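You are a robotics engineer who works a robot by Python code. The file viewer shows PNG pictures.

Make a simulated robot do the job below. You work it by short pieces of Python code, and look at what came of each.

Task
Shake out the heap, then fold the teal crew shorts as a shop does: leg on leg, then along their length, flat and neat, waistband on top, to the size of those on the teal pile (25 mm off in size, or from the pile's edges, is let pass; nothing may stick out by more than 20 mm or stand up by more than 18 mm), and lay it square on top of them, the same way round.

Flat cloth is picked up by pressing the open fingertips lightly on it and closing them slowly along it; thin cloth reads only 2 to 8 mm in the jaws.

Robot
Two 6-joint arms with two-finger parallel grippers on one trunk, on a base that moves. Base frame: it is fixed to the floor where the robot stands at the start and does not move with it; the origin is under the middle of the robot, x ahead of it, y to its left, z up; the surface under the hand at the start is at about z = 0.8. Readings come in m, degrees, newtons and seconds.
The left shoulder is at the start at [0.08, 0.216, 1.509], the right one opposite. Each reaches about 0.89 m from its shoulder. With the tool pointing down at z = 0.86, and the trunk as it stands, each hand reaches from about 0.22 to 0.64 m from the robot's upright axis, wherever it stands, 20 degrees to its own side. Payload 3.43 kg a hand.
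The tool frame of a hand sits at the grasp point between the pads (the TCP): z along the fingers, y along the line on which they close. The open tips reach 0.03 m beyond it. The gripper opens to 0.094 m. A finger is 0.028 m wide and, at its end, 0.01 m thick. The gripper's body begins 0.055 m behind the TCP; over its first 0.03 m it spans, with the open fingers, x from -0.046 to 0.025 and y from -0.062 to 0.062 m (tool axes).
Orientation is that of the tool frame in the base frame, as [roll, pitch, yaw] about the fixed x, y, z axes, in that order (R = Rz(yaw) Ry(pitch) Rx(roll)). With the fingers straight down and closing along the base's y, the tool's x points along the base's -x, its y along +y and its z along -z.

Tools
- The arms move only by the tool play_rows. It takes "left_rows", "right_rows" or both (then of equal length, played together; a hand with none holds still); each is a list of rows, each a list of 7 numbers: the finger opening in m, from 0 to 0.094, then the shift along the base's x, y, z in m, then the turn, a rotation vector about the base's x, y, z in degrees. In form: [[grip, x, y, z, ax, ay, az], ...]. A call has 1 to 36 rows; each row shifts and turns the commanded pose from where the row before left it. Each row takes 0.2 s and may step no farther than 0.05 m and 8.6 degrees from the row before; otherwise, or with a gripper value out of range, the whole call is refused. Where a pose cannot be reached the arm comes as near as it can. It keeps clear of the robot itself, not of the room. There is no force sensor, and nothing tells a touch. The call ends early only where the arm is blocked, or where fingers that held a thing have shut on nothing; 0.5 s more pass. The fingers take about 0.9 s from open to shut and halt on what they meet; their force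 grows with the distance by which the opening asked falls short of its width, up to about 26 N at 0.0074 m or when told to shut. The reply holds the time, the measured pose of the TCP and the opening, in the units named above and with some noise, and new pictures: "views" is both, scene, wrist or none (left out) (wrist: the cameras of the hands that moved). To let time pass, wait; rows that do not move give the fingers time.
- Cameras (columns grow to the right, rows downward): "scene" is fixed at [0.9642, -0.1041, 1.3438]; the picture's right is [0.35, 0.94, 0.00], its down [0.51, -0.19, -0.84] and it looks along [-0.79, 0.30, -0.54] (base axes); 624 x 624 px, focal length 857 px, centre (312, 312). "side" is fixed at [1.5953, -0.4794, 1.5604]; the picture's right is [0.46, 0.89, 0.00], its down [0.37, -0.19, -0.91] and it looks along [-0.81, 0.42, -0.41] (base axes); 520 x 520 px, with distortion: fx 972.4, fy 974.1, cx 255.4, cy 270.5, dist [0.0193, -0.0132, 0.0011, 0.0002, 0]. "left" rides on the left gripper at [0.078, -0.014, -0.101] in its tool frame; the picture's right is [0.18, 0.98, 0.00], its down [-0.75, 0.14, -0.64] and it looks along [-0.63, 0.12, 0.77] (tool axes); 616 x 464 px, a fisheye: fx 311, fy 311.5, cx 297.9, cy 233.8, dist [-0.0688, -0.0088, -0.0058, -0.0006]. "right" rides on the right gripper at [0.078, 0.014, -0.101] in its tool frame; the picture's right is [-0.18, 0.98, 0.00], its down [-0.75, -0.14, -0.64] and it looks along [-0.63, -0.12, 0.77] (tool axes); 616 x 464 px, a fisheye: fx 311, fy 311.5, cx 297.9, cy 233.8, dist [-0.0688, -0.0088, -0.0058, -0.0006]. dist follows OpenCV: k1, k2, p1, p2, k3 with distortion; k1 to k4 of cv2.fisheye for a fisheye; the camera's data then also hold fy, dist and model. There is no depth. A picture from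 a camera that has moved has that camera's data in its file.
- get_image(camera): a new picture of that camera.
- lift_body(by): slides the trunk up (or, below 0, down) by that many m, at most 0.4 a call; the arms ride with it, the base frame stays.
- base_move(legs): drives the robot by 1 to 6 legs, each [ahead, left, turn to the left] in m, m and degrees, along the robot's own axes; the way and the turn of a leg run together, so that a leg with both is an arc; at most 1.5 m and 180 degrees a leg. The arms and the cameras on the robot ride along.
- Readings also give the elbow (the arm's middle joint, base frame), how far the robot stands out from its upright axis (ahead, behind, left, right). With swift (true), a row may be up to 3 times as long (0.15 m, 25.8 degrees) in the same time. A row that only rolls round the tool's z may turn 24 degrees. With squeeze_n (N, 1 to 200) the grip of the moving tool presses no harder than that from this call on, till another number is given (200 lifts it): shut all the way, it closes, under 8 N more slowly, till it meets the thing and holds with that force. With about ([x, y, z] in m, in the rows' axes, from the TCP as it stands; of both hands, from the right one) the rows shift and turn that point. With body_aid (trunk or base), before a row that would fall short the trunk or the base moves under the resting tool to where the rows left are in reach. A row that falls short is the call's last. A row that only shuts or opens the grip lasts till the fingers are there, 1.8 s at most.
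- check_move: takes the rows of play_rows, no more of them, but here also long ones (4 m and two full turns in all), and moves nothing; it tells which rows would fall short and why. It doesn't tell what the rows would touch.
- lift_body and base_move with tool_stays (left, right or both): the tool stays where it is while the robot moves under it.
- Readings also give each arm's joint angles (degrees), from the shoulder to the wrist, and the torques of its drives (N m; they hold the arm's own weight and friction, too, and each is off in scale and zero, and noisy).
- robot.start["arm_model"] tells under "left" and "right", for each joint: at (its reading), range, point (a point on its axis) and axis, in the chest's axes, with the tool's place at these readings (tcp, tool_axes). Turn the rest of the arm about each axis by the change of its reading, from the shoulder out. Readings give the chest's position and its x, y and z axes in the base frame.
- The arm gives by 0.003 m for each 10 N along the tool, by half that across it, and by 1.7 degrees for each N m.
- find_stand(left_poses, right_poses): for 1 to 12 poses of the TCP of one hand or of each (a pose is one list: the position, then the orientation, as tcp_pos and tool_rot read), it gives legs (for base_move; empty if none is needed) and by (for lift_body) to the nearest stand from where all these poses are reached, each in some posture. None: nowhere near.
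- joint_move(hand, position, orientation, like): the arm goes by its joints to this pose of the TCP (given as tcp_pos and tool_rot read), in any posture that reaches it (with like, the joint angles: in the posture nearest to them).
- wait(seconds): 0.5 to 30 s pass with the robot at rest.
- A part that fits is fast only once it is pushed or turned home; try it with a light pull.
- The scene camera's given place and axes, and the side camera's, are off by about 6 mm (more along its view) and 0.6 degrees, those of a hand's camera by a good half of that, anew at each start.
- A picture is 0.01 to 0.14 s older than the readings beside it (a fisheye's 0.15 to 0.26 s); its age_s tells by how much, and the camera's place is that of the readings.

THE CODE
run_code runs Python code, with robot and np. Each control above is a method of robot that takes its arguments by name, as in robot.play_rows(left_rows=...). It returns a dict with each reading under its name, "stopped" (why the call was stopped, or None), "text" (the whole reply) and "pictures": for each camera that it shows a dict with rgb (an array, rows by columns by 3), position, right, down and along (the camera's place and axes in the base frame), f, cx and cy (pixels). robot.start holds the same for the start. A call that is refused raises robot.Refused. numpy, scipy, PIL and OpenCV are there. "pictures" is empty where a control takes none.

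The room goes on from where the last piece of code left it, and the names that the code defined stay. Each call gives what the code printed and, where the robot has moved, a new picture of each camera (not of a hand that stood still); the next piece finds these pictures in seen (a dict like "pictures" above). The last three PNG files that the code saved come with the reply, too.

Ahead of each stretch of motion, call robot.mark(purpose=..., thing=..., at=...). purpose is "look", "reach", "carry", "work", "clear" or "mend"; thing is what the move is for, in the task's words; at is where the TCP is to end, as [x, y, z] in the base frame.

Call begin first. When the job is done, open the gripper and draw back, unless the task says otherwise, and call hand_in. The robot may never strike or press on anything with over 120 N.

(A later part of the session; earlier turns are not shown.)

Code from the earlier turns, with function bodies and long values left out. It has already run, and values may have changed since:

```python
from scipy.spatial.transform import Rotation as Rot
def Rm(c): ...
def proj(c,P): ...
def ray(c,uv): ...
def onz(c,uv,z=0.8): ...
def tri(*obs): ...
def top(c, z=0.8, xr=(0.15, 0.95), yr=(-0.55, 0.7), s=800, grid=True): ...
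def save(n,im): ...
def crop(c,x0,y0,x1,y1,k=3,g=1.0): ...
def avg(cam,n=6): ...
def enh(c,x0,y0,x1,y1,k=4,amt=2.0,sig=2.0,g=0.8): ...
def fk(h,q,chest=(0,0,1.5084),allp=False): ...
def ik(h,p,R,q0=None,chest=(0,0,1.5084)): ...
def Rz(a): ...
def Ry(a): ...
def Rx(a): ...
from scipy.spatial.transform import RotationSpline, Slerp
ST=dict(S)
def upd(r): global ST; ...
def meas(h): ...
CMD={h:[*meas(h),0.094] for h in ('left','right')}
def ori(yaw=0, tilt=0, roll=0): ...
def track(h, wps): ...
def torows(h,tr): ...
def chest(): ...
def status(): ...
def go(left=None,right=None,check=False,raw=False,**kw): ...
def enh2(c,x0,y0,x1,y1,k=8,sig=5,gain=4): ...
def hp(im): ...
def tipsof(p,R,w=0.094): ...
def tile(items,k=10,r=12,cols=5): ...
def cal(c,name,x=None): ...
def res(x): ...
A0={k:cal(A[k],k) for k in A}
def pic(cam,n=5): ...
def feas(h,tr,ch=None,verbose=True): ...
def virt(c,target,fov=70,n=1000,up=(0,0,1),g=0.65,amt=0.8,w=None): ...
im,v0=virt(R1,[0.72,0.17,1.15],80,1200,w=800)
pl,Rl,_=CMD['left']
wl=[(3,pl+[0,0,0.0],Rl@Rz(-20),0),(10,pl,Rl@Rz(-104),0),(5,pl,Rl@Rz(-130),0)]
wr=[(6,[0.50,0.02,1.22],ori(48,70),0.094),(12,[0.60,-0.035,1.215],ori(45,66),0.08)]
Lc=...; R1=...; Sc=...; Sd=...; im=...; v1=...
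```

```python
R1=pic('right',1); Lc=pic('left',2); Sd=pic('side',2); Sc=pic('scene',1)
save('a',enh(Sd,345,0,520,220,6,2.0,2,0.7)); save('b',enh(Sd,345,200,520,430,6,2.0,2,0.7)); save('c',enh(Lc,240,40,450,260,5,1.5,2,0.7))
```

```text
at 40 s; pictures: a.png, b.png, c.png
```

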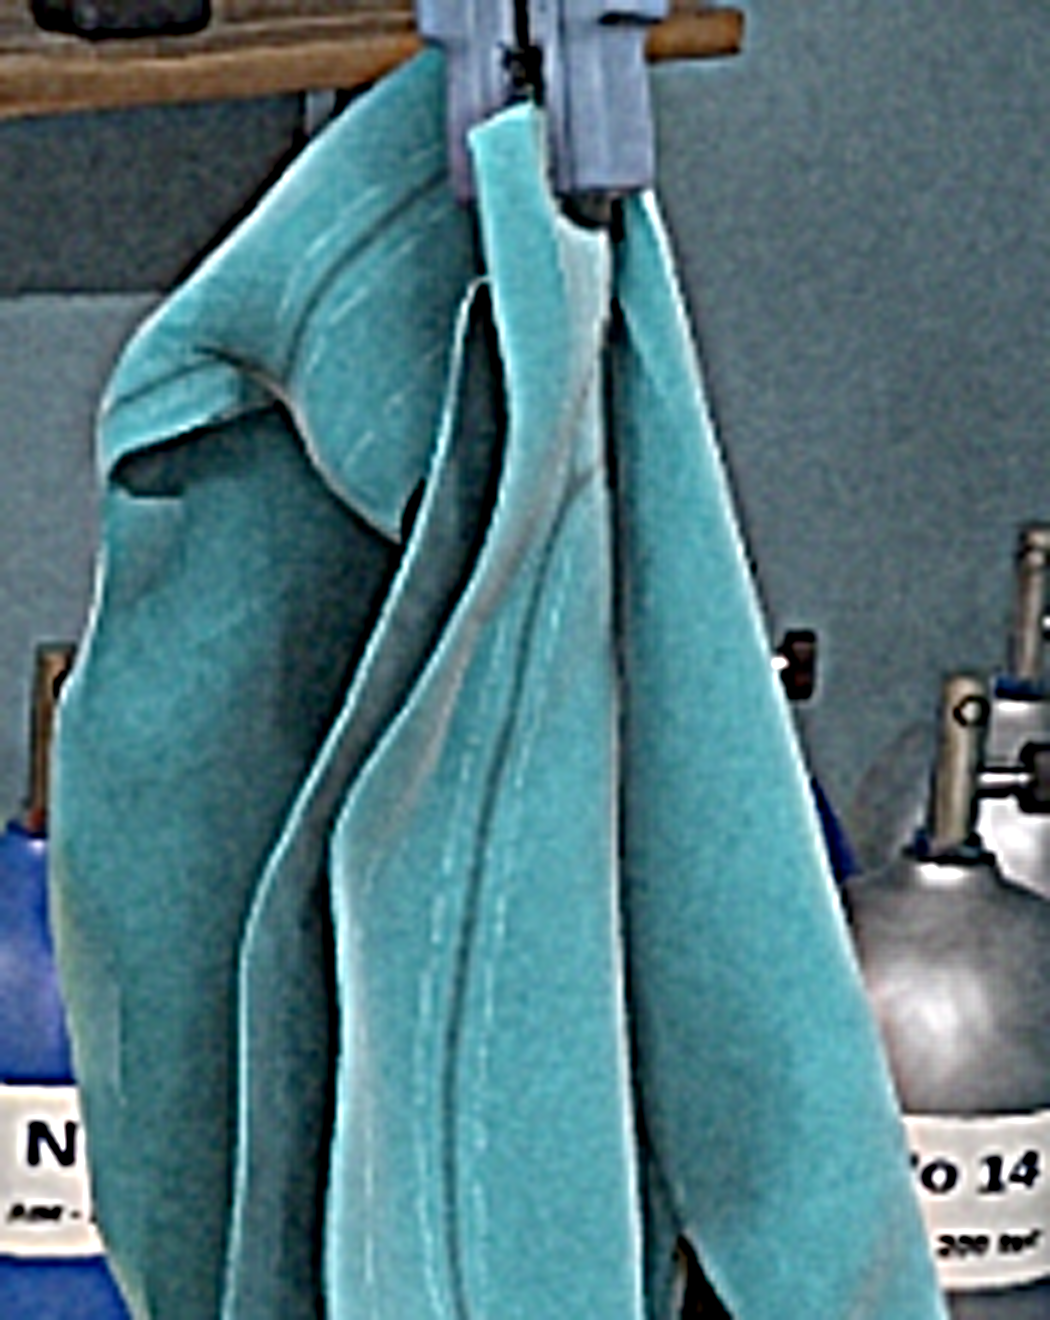

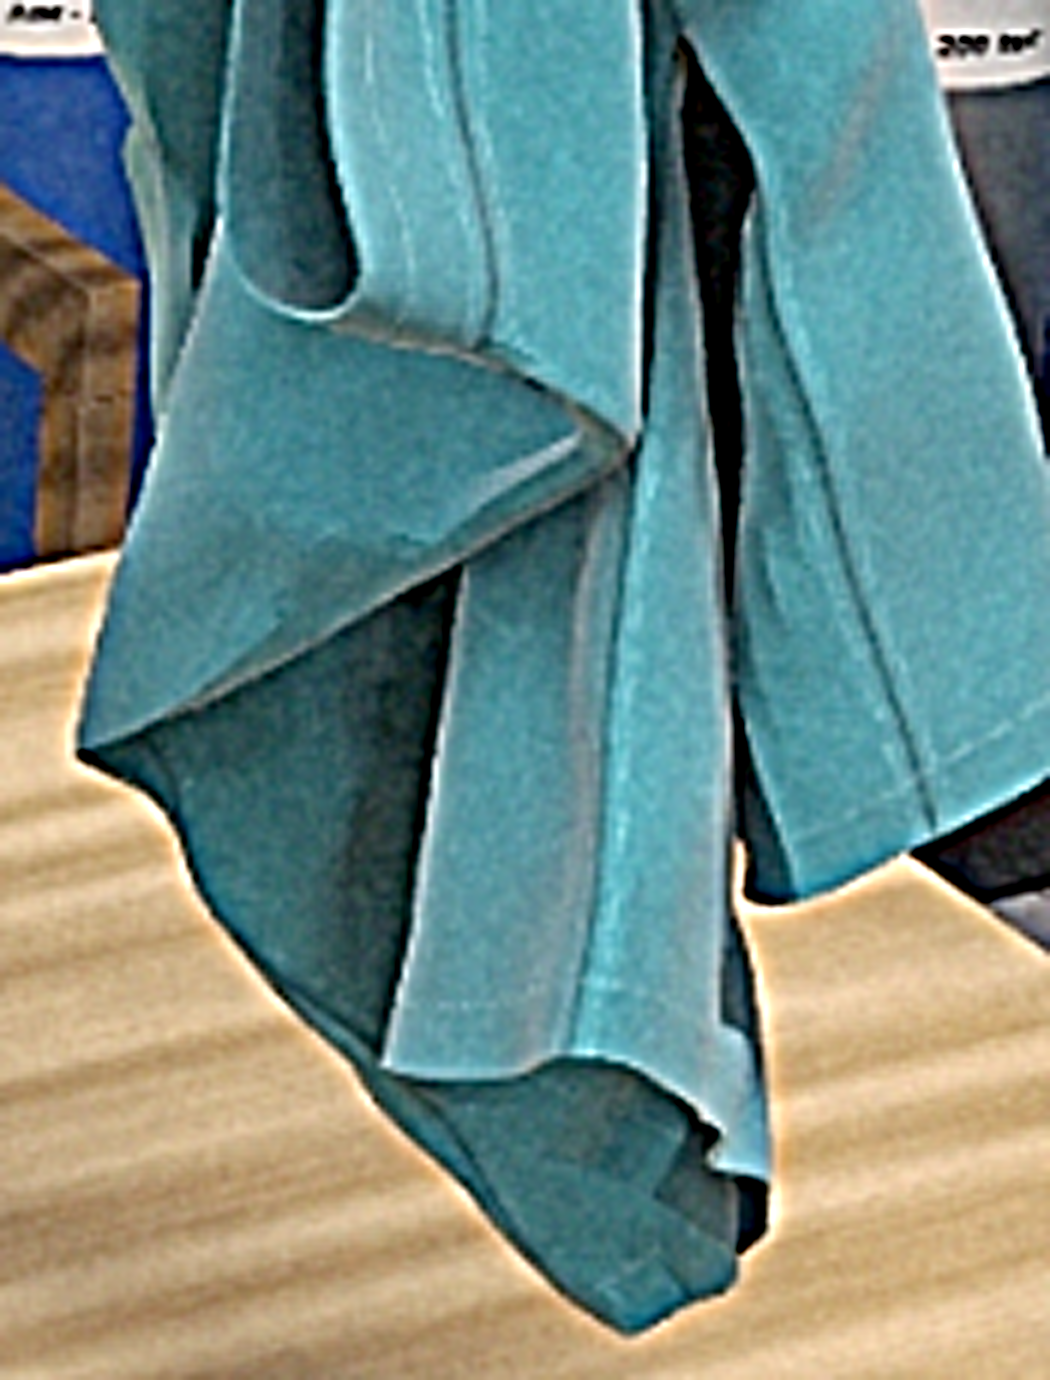

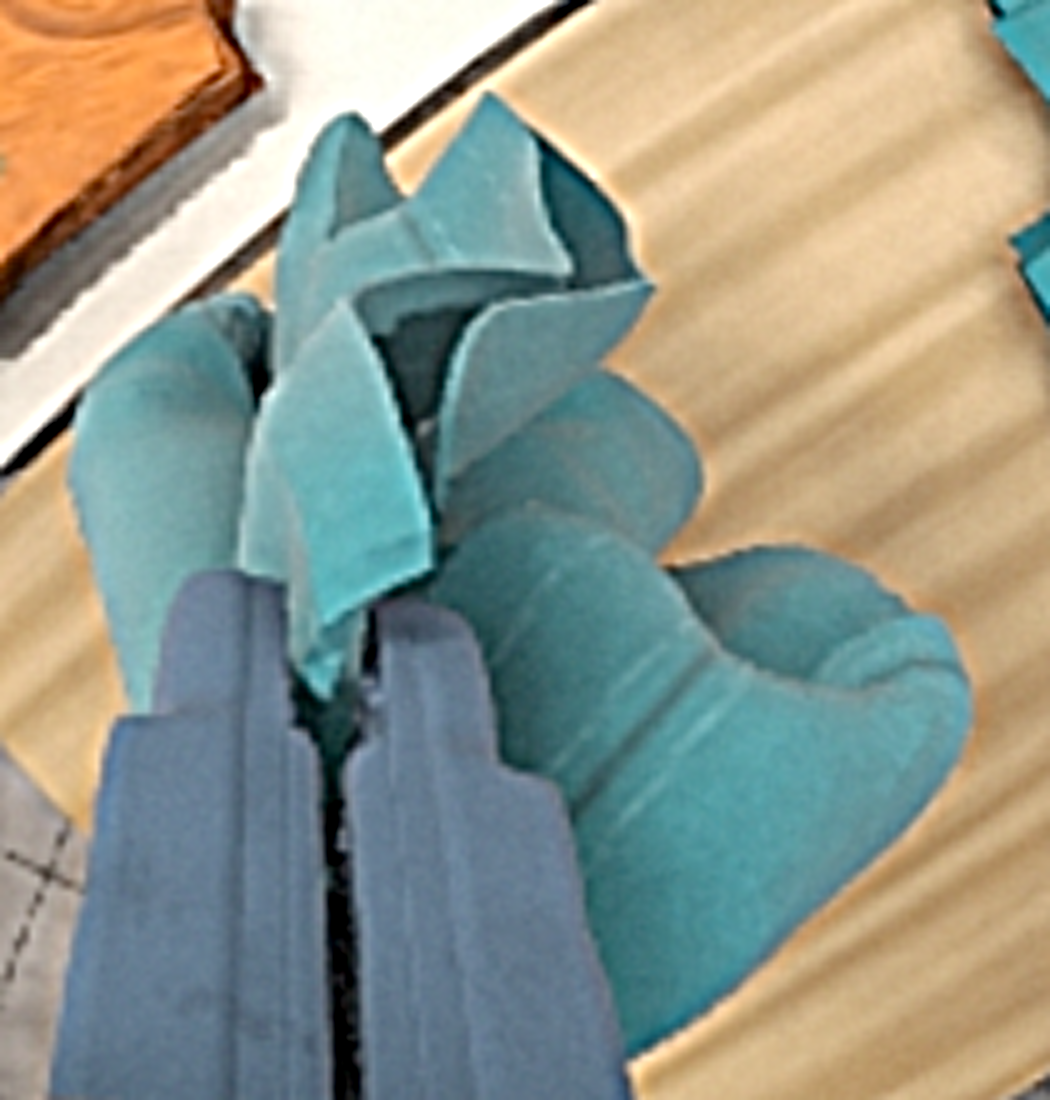

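```python
im,v1=virt(R1,[0.78,0.10,1.17],40,1000,w=800,amt=1.2); save('a',im)
ims=[]
for i in range(4):
    s_=pic('side',1); ims.append(crop(s_,370,170,450,290,4,0.8))
save('b',np.hstack(ims))
im,v0=virt(R1,[0.75,0.13,1.17],70,1100,w=900,amt=1.2)
print(tri((Sd,(397.5,253)),(v0,(563,617))), tri((Sd,(425.3,258)),(v0,(490,643))), tri((Sd,(385,165)),(v0,(505,420))))
```

```text
(array([0.80244642, 0.10640462, 1.13697614]), [0.0008175848511732679, 0.0008175848511735002]) (array([0.79818459, 0.14810737, 1.12078112]), [0.0006589558871624512, 0.0006589558871626208]) (array([0.76371466, 0.10986347, 1.22565679]), [0.0007900702624890147, 0.0007900702624896263])
at 40 s; pictures: a.png, b.png
```

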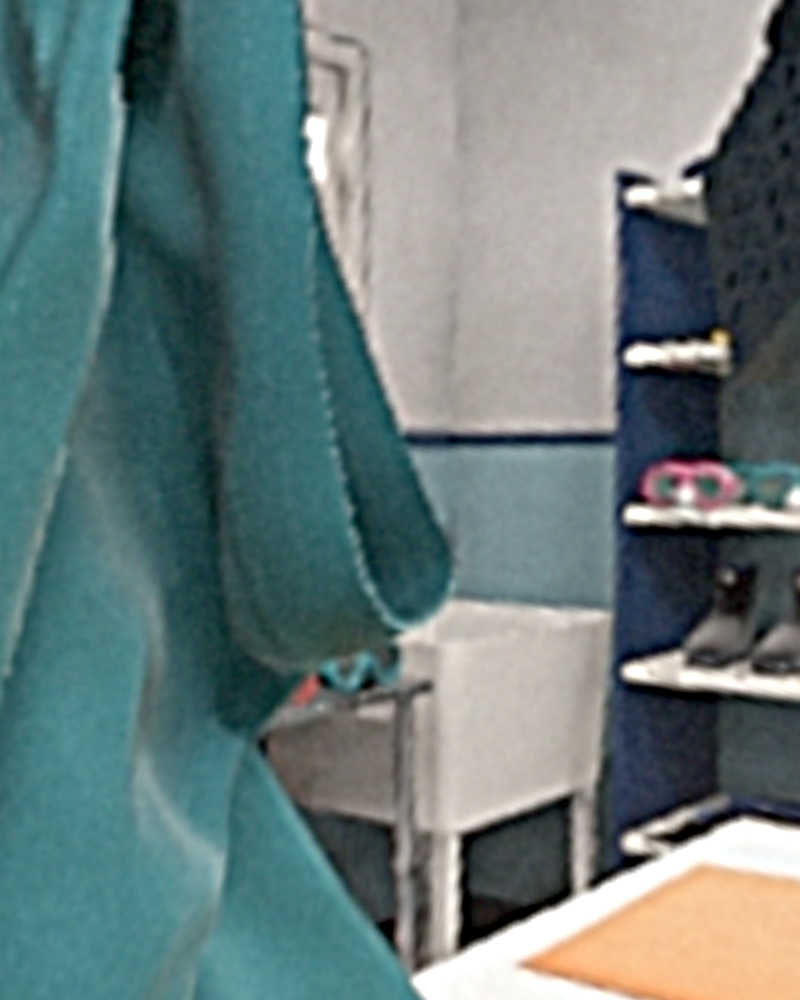

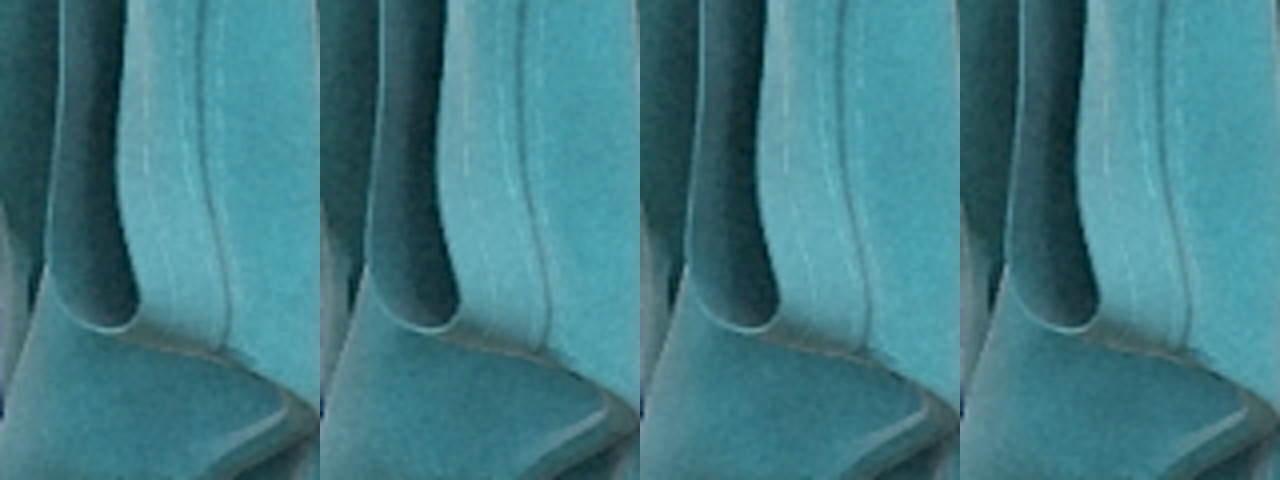

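```python
pl,Rl,_=CMD['left']
wl=[(2,pl,Rl@Rz(8),0),(4,pl,Rl@Rz(32),0),(3,pl,Rl@Rz(38),0)]
wr=[(9,[0.665,0.0,1.195],ori(48,68),0.07)]
if feas('left',track('left',wl))<1 and feas('right',track('right',wr))<1:
    robot.mark(purpose='reach',thing='hanging waistband corner of the teal crew shorts',at=[0.665,0.0,1.195])
    r=go(left=wl,right=wr)
    upd(robot.wait(seconds=1.5))
    R1=pic('right',1); Lc=pic('left',1); Sd=pic('side',1); Sc=pic('scene',1)
    im,v1=virt(R1,[0.76,0.10,1.15],60,1000,w=900,amt=1.2); save('a',im); save('b',enh(Sd,300,120,480,320,5,1.5,2,0.7))
```

```text
left worst 0.0 min [  -4.   68.    0.   63.    0. -115.   91.] max [  -4.   68.    0.   63.    0. -115.  125.] maxstep [0. 0. 0. 0. 0. 0. 6.]
right worst 0.0 min [ -9.  11.   0.  94.  38. -66. -42.] max [ -7.  20.   0. 110.  43. -59. -35.] maxstep [0. 1. 0. 2. 1. 1. 1.]
left pos [0.7496 0.1707 1.3907] rot [-164.3, -0.8, -93.1] grip 0.0065 err mm [-0.4  0.7  0.7] q [-3.7, 68.2, 0.0, 62.8, 0.7, -115.2, 91.0]
right pos [ 6.6460e-01 -2.0000e-04  1.1952e+00] rot [179.9, 68.0, -132.2] grip 0.0699 err mm [-0.4 -0.2  0.2] q [-9.2, 19.6, 0.0, 94.0, 42.4, -59.1, -41.8]
t 43.0 chest [0.0011, 0.0003, 1.5084] base [-0.0001, 0.0011, 0.0]
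at 45 s; pictures: scene, right, left, side, a.png, b.png
```

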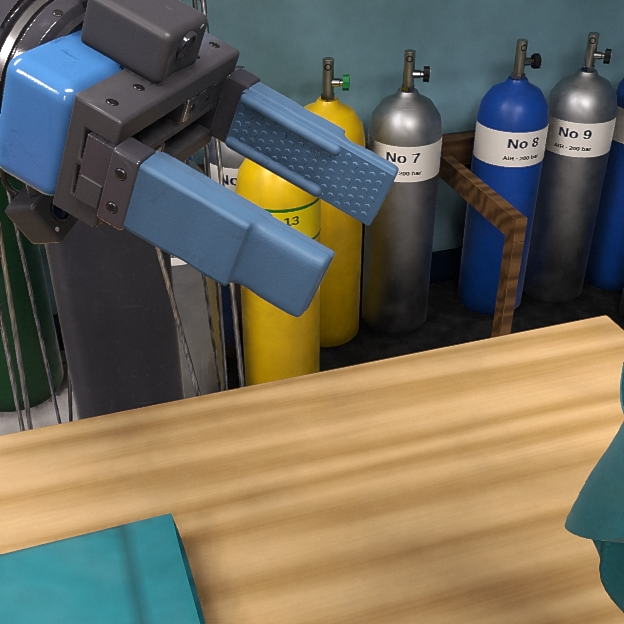

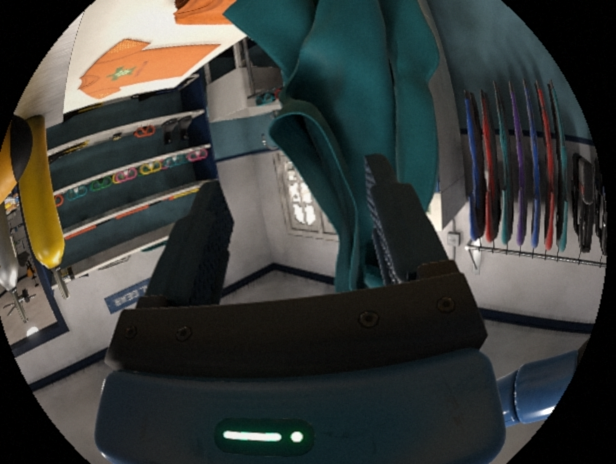

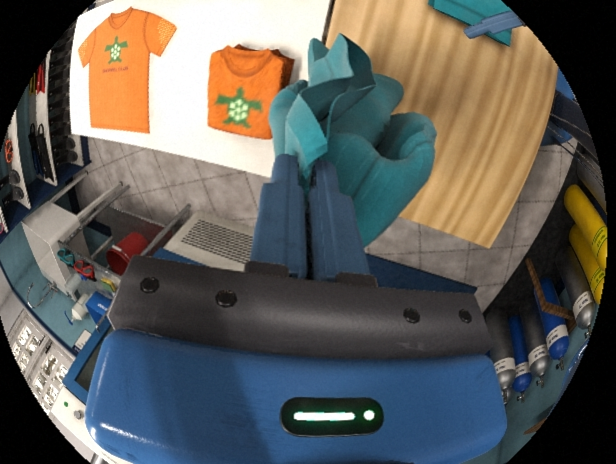

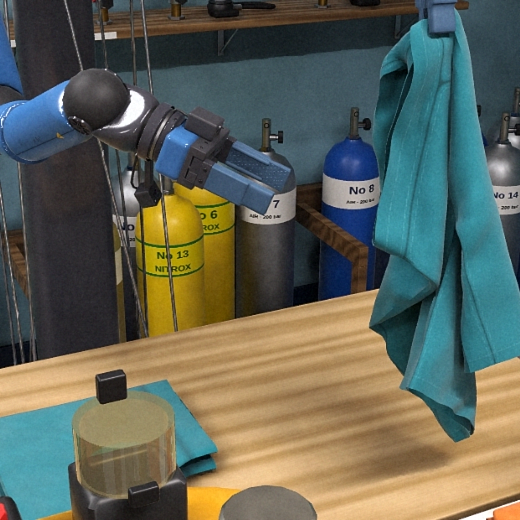

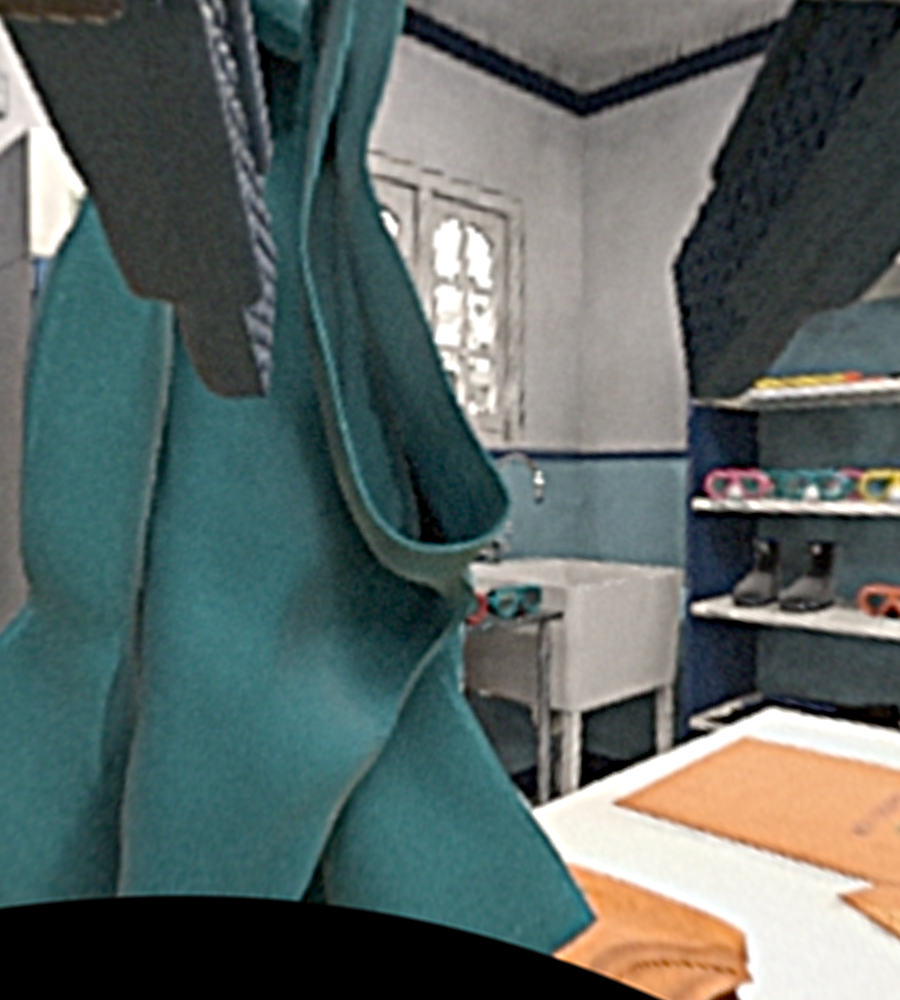

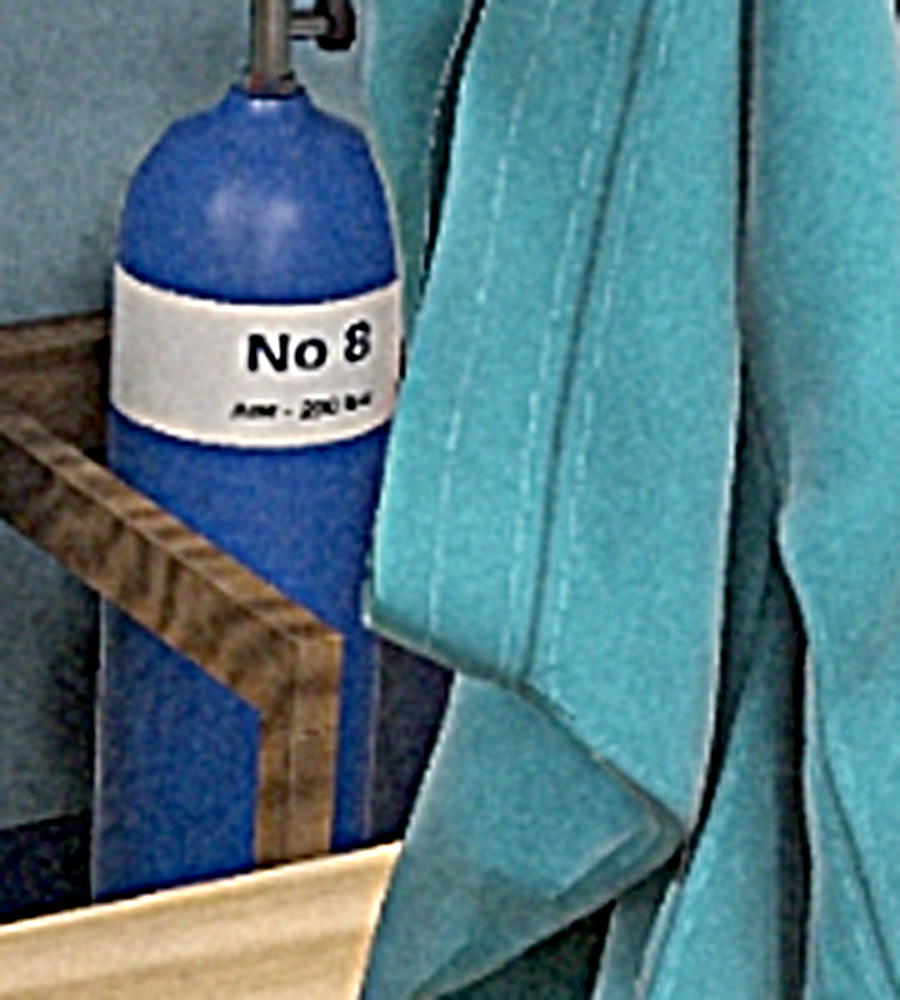

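```python
c=tri((Sd,(373.6,244.4)),(v1,(452,548))); s2=tri((Sd,(405,256.6)),(v1,(440,588))); print(c,s2)
for sv,rv in [((374.5,228),(505,490)),((378,200),(455,395)),((374,232),(355,490)),((378,195),(325,370))]:
    print(tri((Sd,sv),(v1,rv)))
d=s2[0]-c[0]; print(d,np.degrees(np.arctan2(d[1],d[0])),np.degrees(np.arctan2(-d[2],np.hypot(d[0],d[1]))))
for yaw in (45,50,55,60,65):
    R=ori(yaw,68); p=c[0]+R@np.array([-0.018,0,0.002])
    print(yaw,p.round(3),ik('right',p,R,ST['right_joint angles']))
```

```text
(array([0.76327142, 0.10145754, 1.13387807]), [0.0014086515451055667, 0.001408651545105659]) (array([0.78511295, 0.12925719, 1.1191337 ]), [0.0012258400207954645, 0.0012258400207955105])
(array([0.77515953, 0.09246632, 1.15536776]), [0.002710736472046495, 0.002710736472046554])
(array([0.7643928 , 0.10290325, 1.18372362]), [0.0018326855835472462, 0.0018326855835470563])
(array([0.74104908, 0.1167732 , 1.14538239]), [0.008326390672691876, 0.008326390672691641])
(array([0.73350626, 0.12346624, 1.18361529]), [0.005311878621707456, 0.005311878621707163])
[ 0.02184153  0.02779965 -0.01474437] 51.844106739800694 22.638814436434416
45 [0.769 0.108 1.15 ] (array([-18.77980295,  41.73316966,   0.        ,  48.42068435,
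        47.38070125, -33.82106026, -52.53208212]), 3.4108387964169953e-13)
50 [0.769 0.108 1.15 ] (array([-17.44037245,  43.90667263,   0.        ,  44.3730816 ,
        54.86951385, -37.59244951, -61.8497698 ]), 7.792699775977282e-13)
55 [0.768 0.109 1.15 ] (array([-16.2093712 ,  46.8536056 ,   0.        ,  38.77151474,
        61.26249086, -41.48066575, -70.55793844]), 3.5187616289211725e-13)
60 [0.768 0.109 1.15 ] (array([-15.09884538,  51.16469352,   0.        ,  30.33790078,
        67.31522519, -45.17639581, -79.80811665]), 2.8075750190898586e-13)
65 [0.767 0.109 1.15 ] (array([-14.1921618 ,  59.89807844,   0.        ,  12.49977239,
        75.8654092 , -47.46105517, -94.18335667]), 1.9733516993897933)
at 45 s; pictures: none, as the robot has not moved
```

```python
Rg=ori(51,68); pg=np.array([0.761,0.102,1.134])+Rg@np.array([-0.016,0,0.002])
wr=[(4,pg-Rg[:,2]*0.065,Rg,0.064),(4,pg,Rg,0.064)]
if feas('right',track('right',wr))<1:
    robot.mark(purpose='reach',thing='hanging waistband corner of the teal crew shorts',at=list(pg))
    r=go(right=wr)
    R1=pic('right',1); Sd=pic('side',1)
    im,v1=virt(R1,pg,70,900,w=900,amt=1.0,g=0.5); save('a',im); save('b',enh(Sd,300,120,480,320,5,1.0,2,0.7))
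```

```text
right worst 0.0 min [-17.  23.   0.  45.  43. -57. -63.] max [-11.  43.   0.  88.  56. -39. -44.] maxstep [1. 3. 0. 6. 3. 3. 4.]
left pos [0.7499 0.171  1.3904] rot [-164.3, -0.8, -93.1] grip 0.0065 err mm [-0.1  1.   0.4] q [-3.7, 68.2, 0.0, 62.8, 0.7, -115.2, 91.1]
right pos [0.7662 0.1084 1.1478] rot [179.3, 67.9, -129.8] grip 0.0638 err mm [ 0.3  0.3 -0.3] q [-17.3, 43.3, 0.0, 45.4, 55.3, -38.7, -62.1]
t 47.4 chest [0.0015, 0.0006, 1.5084] base [-0.0001, 0.0011, 0.0]
at 48 s; pictures: scene, right, side, a.png, b.png
```

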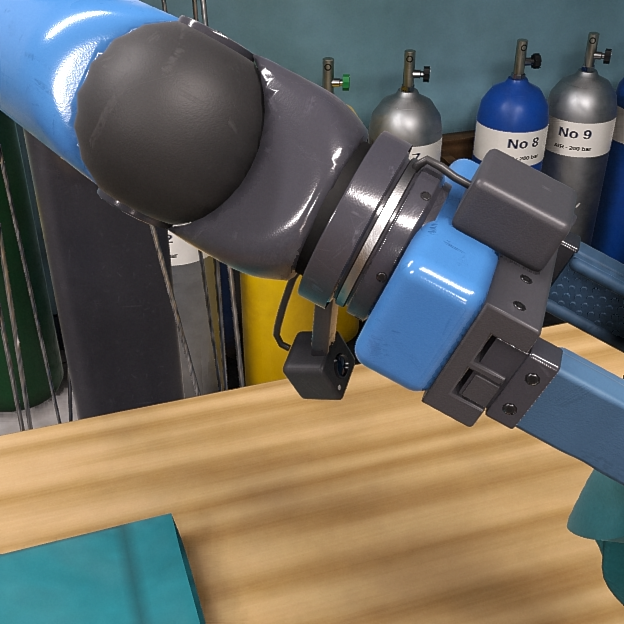

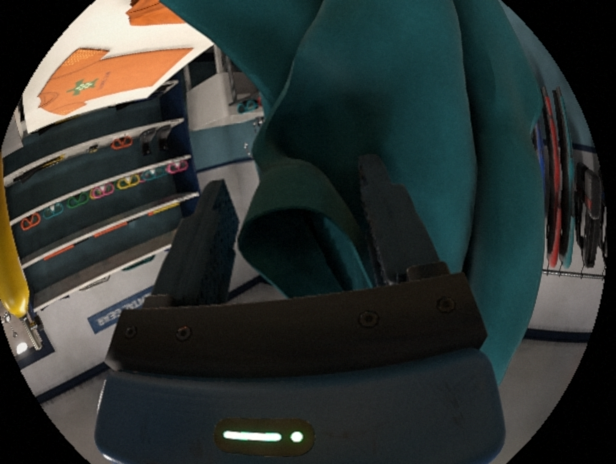

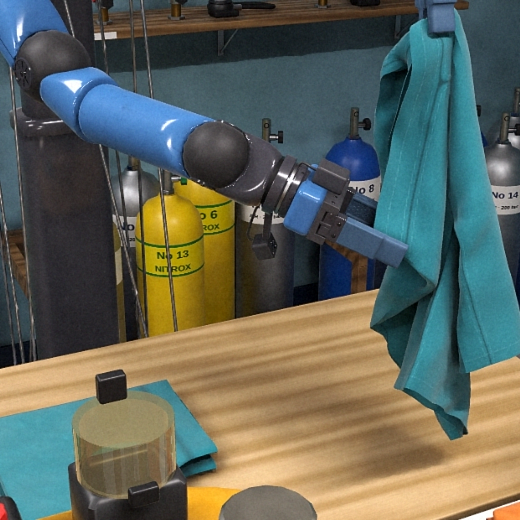

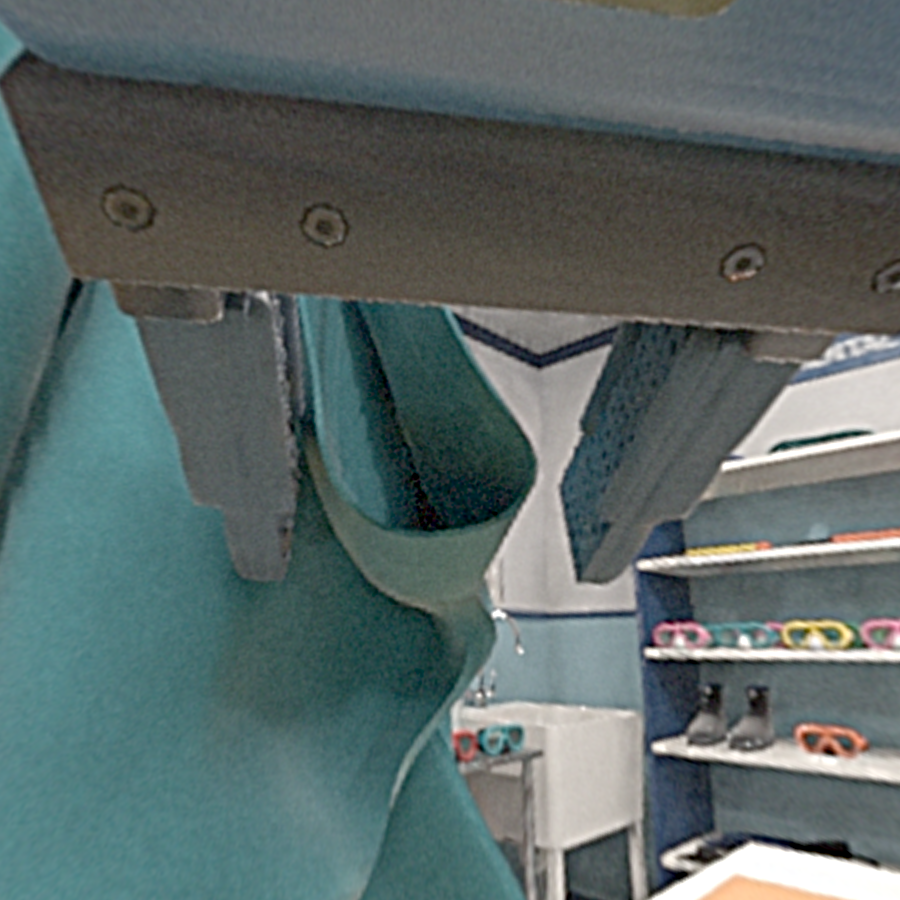

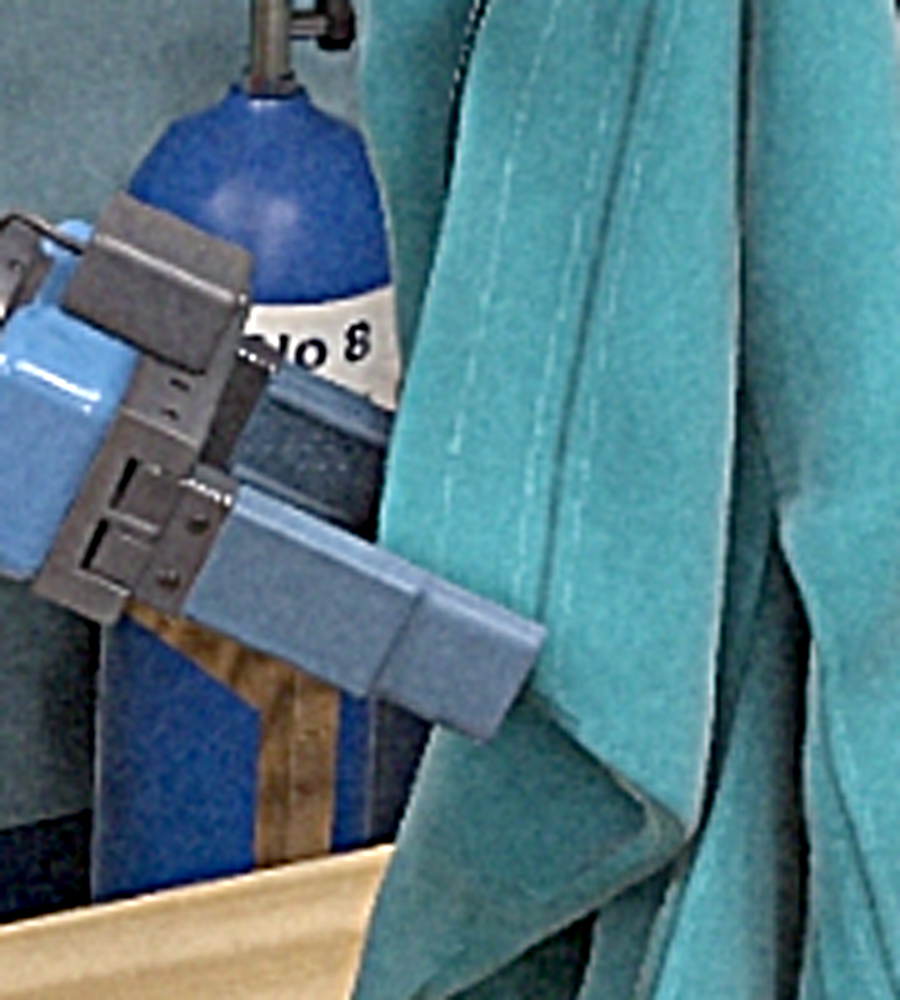

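```python
r=go(right=[(5,None,None,0.0),(1,None,None,0.0)])
Lc=pic('left',3)
save('a',top(Lc,0.0,(-0.8,1.4),(-0.8,1.8),420))
im,_=virt(Lc,[0.0,0.1,0.5],70,900,g=0.5); save('b',im)
print('tank13',tri((A0['scene'],(277,97)),(A0['side'],(168,158))), 'tank6',tri((A0['scene'],(328,58)),(A0['side'],(202,128))),'tank7',tri((A0['scene'],(408,51)),(A0['side'],(267,119))))
```

```text
left pos [0.7495 0.1706 1.3907] rot [-164.3, -0.8, -93.1] grip 0.0065 err mm [-0.5  0.6  0.7] q [-3.7, 68.2, 0.0, 62.8, 0.7, -115.2, 91.1]
right pos [0.7653 0.1079 1.1478] rot [180.0, 67.9, -129.2] grip 0.0072 err mm [-0.6 -0.2 -0.3] q [-17.3, 43.1, 0.0, 45.7, 54.9, -38.6, -62.0]
t 57.9 chest [0.001, 0.0002, 1.5084] base [-0.0001, 0.0011, 0.0]
tank13 (array([-0.62495822,  0.41357342,  0.78259326]), [0.0014772803097451185, 0.0014772803097452642]) tank6 (array([-0.84760896,  0.60930377,  0.77867349]), [0.00048026271819069064, 0.00048026271819055853]) tank7 (array([-0.57300197,  0.67170727,  0.86367742]), [0.002944434816715437, 0.002944434816715703])
at 58 s; pictures: scene, right, side, a.png, b.png
```

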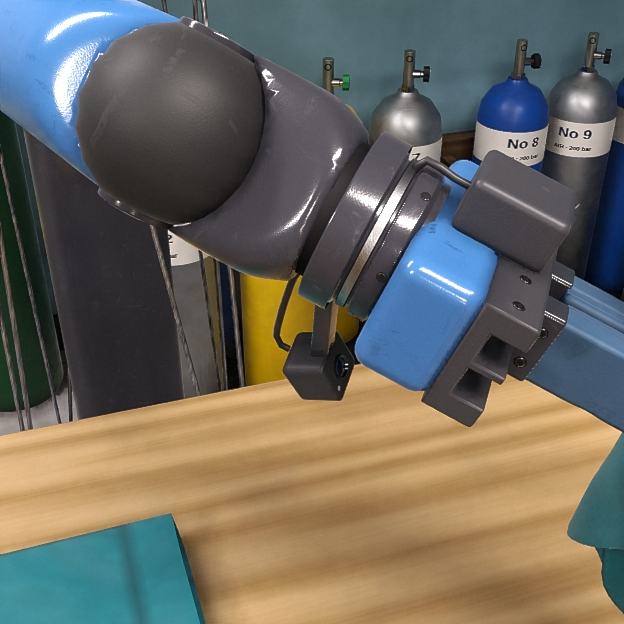

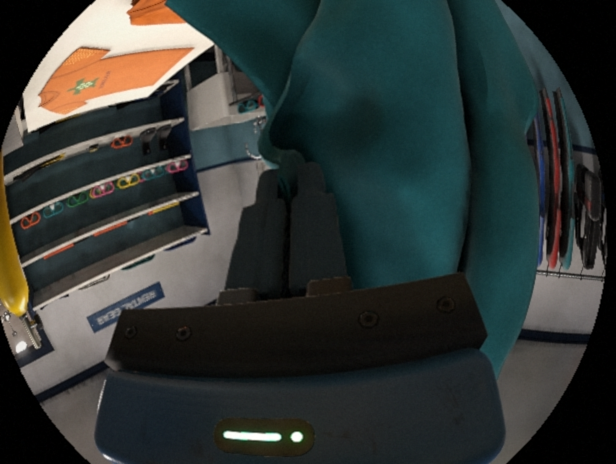

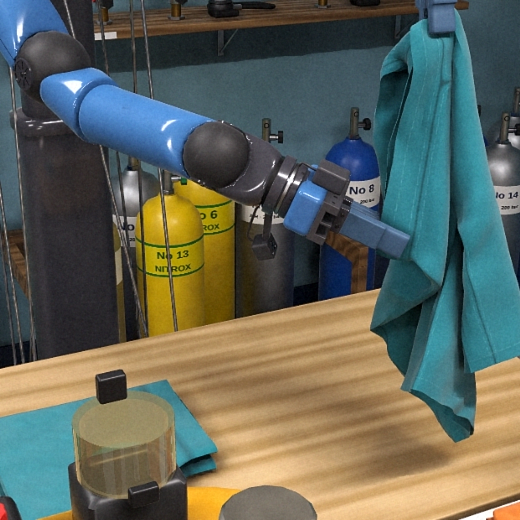

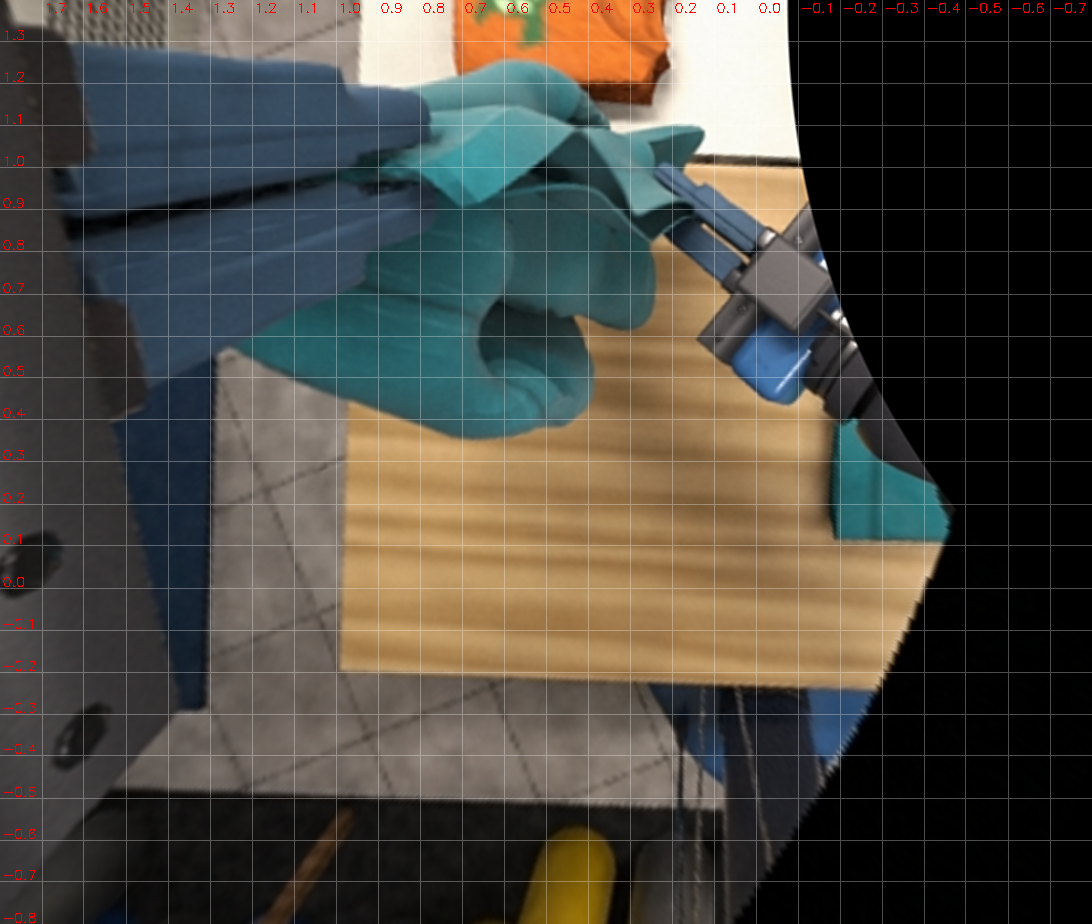

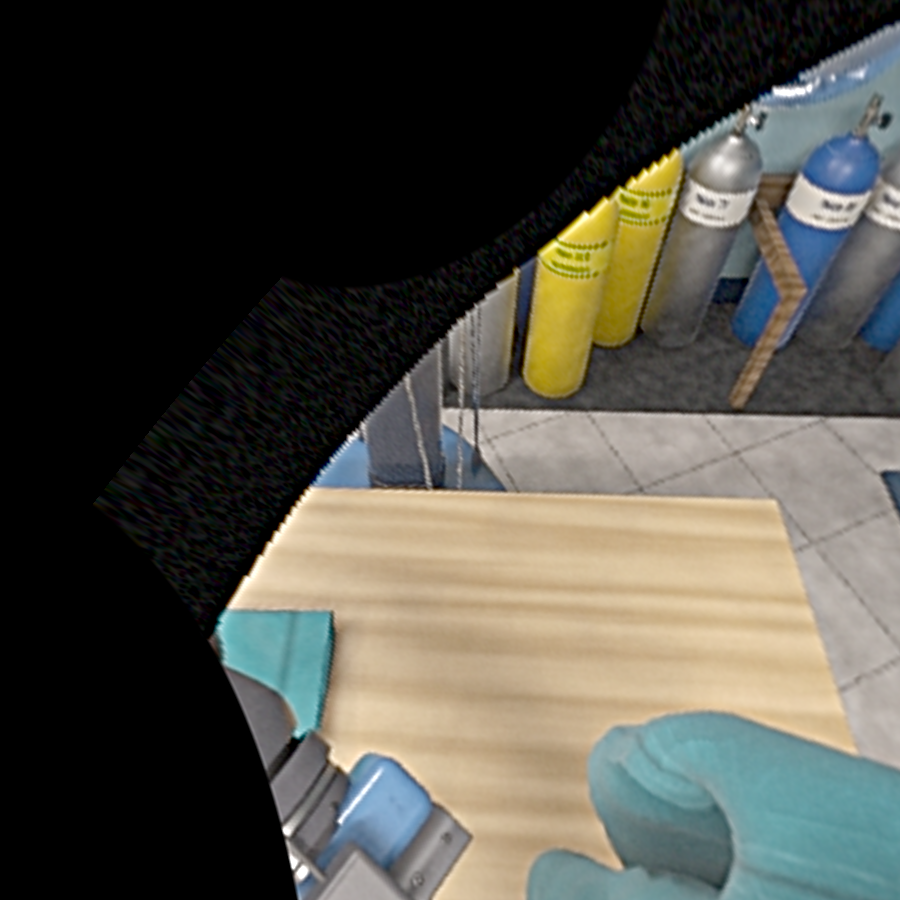

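```python
for p in [(0.66,0.12,1.40),(0.62,0.12,1.36),(0.62,0.10,1.40),(0.68,0.10,1.40),(0.58,0.10,1.34)]:
  for yaw,t in [(120,-45),(135,-45),(150,-50),(160,-55),(170,-60)]:
    q,e=ik('right',np.array(p),ori(yaw,t),[-20,45,0,90,-30,-90,-140]); print(p,yaw,t,q.round(),round(e,1))
```

```text
(0.66, 0.12, 1.4) 120 -45 [ -42.   87.    0.   12.  -46. -105.  -88.] 2.1
(0.66, 0.12, 1.4) 135 -45 [ -43.   70.    0.   49.  -48. -109. -113.] 0.0
(0.66, 0.12, 1.4) 150 -50 [ -43.   61.    0.   67.  -49. -103. -130.] 0.0
(0.66, 0.12, 1.4) 160 -55 [ -43.   55.    0.   78.  -47.  -96. -139.] 0.0
(0.66, 0.12, 1.4) 170 -60 [ -42.   49.    0.   87.  -43.  -89. -147.] 0.0
(0.62, 0.12, 1.36) 120 -45 [ -45.   70.    0.   42.  -50. -115.  -96.] 6.0
(0.62, 0.12, 1.36) 135 -45 [ -45.   60.    0.   63.  -50. -113. -115.] 0.0
(0.62, 0.12, 1.36) 150 -50 [ -46.   53.    0.   77.  -50. -105. -129.] 0.0
(0.62, 0.12, 1.36) 160 -55 [ -46.   47.    0.   86.  -49.  -98. -137.] 0.0
(0.62, 0.12, 1.36) 170 -60 [ -45.   42.    0.   94.  -45.  -90. -145.] 0.0
(0.62, 0.1, 1.4) 120 -45 [ -43.   71.    0.   45.  -53. -115. -102.] 22.7
(0.62, 0.1, 1.4) 135 -45 [ -44.   62.    0.   68.  -52. -115. -121.] 4.2
(0.62, 0.1, 1.4) 150 -50 [ -44.   55.    0.   81.  -51. -108. -135.] 0.0
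(0.62, 0.1, 1.4) 160 -55 [ -44.   49.    0.   90.  -49. -102. -143.] 0.0
(0.62, 0.1, 1.4) 170 -60 [ -43.   44.    0.   98.  -44.  -94. -150.] 0.0
(0.68, 0.1, 1.4) 120 -45 [ -40.   87.    0.   12.  -46. -103.  -90.] 3.5
(0.68, 0.1, 1.4) 135 -45 [ -40.   71.    0.   48.  -47. -107. -114.] 0.0
(0.68, 0.1, 1.4) 150 -50 [ -40.   61.    0.   67.  -47. -101. -131.] 0.0
(0.68, 0.1, 1.4) 160 -55 [ -40.   55.    0.   77.  -45.  -95. -140.] 0.0
(0.68, 0.1, 1.4) 170 -60 [ -39.   50.    0.   86.  -41.  -88. -148.] 0.0
(0.58, 0.1, 1.34) 120 -45 [ -46.   55.    0.   66.  -56. -115. -104.] 33.8
(0.58, 0.1, 1.34) 135 -45 [ -47.   51.    0.   78.  -53. -115. -119.] 9.6
(0.58, 0.1, 1.34) 150 -50 [ -47.   45.    0.   89.  -52. -109. -132.] 0.0
(0.58, 0.1, 1.34) 160 -55 [ -47.   40.    0.   96.  -51. -101. -139.] 0.0
(0.58, 0.1, 1.34) 170 -60 [ -47.   35.    0.  104.  -47.  -93. -146.] 0.0
at 58 s; pictures: none, as the robot has not moved
```

```python
def lean(yaw,f): return Ry(-f)@ori(yaw,0)
pl,Rl,_=CMD['left']
wr=[(6,[0.745,0.025,1.205],Rot.from_matrix(Slerp([0,1],Rot.from_matrix([CMD['right'][1],lean(90,50)]))(0.46).as_matrix()).as_matrix(),0),(7,[0.715,-0.025,1.32],lean(90,50),0),(4,[0.705,-0.02,1.35],lean(105,52),0),(10,[0.66,0.06,1.41],ori(150,-50),0),(5,[0.655,0.10,1.41],ori(150,-50),0)]
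wl=[(10,pl,Rl,0),(3,pl+[0,0,0],Rl,0.04),(4,[0.72,0.28,1.40],Rz(-15)@Ry(-35)@ori(75,0),0.06),(8,[0.57,0.36,1.28],Ry(-55)@ori(15,0),0.07),(7,[0.47,0.27,1.16],ori(-35,68),0.07)]
tl,trr=track('left',wl),track('right',wr)
feas('left',tl);feas('right',trr); go(left=wl,right=wr,check=True)
def capsules(h,q,ch=(0,0,1.5084),hd=0):
    p,R,pts=fk(h,q,np.zeros(3),True); Rb=Rz(hd); f=lambda v:Rb@v+np.array(ch)
    cam=p+R@np.array([0.085,0,-0.105])
    return [(f(pts[1]),f(pts[3]),.055),(f(pts[3]),f(pts[5]),.05),(f(pts[5]),f(p-R[:,2]*.11),.05),(f(p+R@[0,-.04,-.08]),f(p+R@[0,.04,-.08]),.04),(f(cam),f(cam),.025),(f(p-R[:,2]*.05),f(p+R[:,2]*.02),.022)]
def segd(a,b,c,d):
    t=np.linspace(0,1,12)[:,None]; return np.linalg.norm((a+(b-a)*t)[:,None]-(c+(d-c)*t)[None],axis=2).min()
def clear(tl,trr,ch=None,hd=None):
    ch=chest() if ch is None else np.array(ch); hd=ST['robot x, y, heading'][2] if hd is None else hd; Rb=Rz(hd)
    ql=np.array(ST['left_joint angles'],float);qr=np.array(ST['right_joint angles'],float); out=[]
    n=max(len(tl),len(trr))
    for i in range(n):
        a=tl[min(i,len(tl)-1)];b=trr[min(i,len(trr)-1)]
        ql,_=ik('left',Rb.T@(a[0]-ch),Rb.T@a[1],ql,(0,0,0));qr,_=ik('right',Rb.T@(b[0]-ch),Rb.T@b[1],qr,(0,0,0))
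        out.append(min(segd(x[0],x[1],y[0],y[1])-x[2]-y[2] for x in capsules('left',ql,ch,hd) for y in capsules('right',qr,ch,hd)))
    return np.round(out,2)
print(clear(tl,trr)); print([round(float(np.linalg.norm(a[0]+a[1][:,2]*.02-b[0]-b[1][:,2]*.015)),3) for a,b in zip(tl[:13],trr[:13])])
```

```text
left worst 0.0 min [  -4.   -9.    0.   63.    0. -115.  -61.] max [ 36.  68.   0. 128.  62. -81.  91.] maxstep [5. 6. 0. 7. 7. 5. 9.]
right worst 0.0 min [ -42.   37.    0.   53.  -49. -106. -138.] max [-16.  59.   0.  98.  46. -43. -53.] maxstep [2. 2. 0. 6. 8. 4. 5.]
left rows 32 max step 0.038 turn 8.1
right rows 32 max step 0.021 turn 6.0
every row is in reach
[0.16 0.16 0.16 0.16 0.16 0.16 0.15 0.14 0.13 0.12 0.11 0.09 0.08 0.08
 0.11 0.14 0.17 0.17 0.18 0.19 0.19 0.19 0.2  0.2  0.2  0.21 0.21 0.21
 0.22 0.22 0.21 0.21]
[0.233, 0.231, 0.229, 0.227, 0.225, 0.223, 0.22, 0.216, 0.212, 0.209, 0.208, 0.207, 0.206]
at 59 s; pictures: scene, side
```

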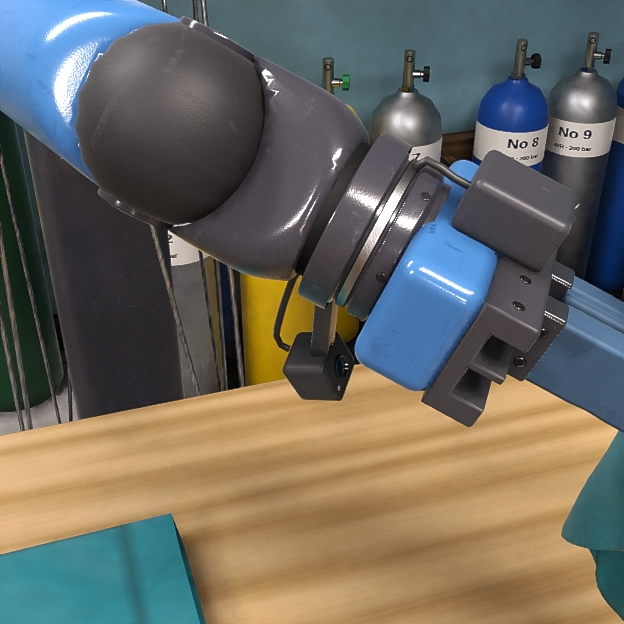

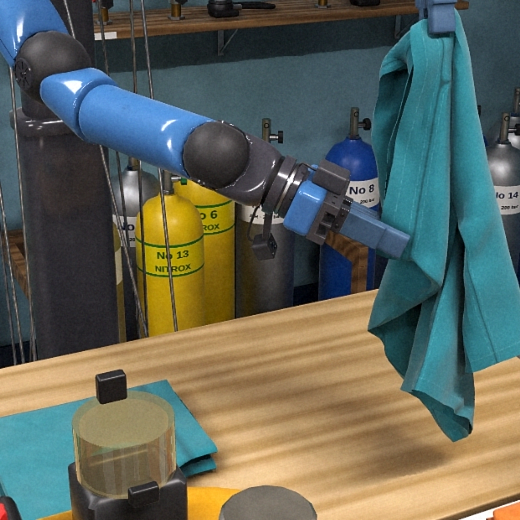

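```python
robot.mark(purpose='reach',thing='second waistband corner of the teal crew shorts',at=[0.47,0.27,1.16])
r=go(left=wl,right=wr)
upd(robot.wait(seconds=1.5))
R1=pic('right',1); Lc=pic('left',1); Sd=pic('side',1); Sc=pic('scene',1)
im,v1=virt(Lc,[0.66,0.10,1.12],75,1100,w=900,amt=1.2); save('a',im)
```

```text
left pos [0.4698 0.2705 1.1613] rot [-179.9, 67.8, 145.1] grip 0.0699 err mm [-0.2  0.5  1.3] q [35.0, -9.0, 0.0, 122.8, 61.5, -82.1, -60.2]
right pos [0.6543 0.0999 1.4098] rot [179.9, -50.1, -30.1] grip 0.0068 err mm [-0.7 -0.1 -0.2] q [-42.0, 59.2, 0.0, 73.3, -49.1, -105.1, -133.4]
t 66.2 chest [0.0005, 0.0001, 1.5084] base [-0.0001, 0.0011, 0.0]
at 68 s; pictures: scene, right, left, side, a.png
```

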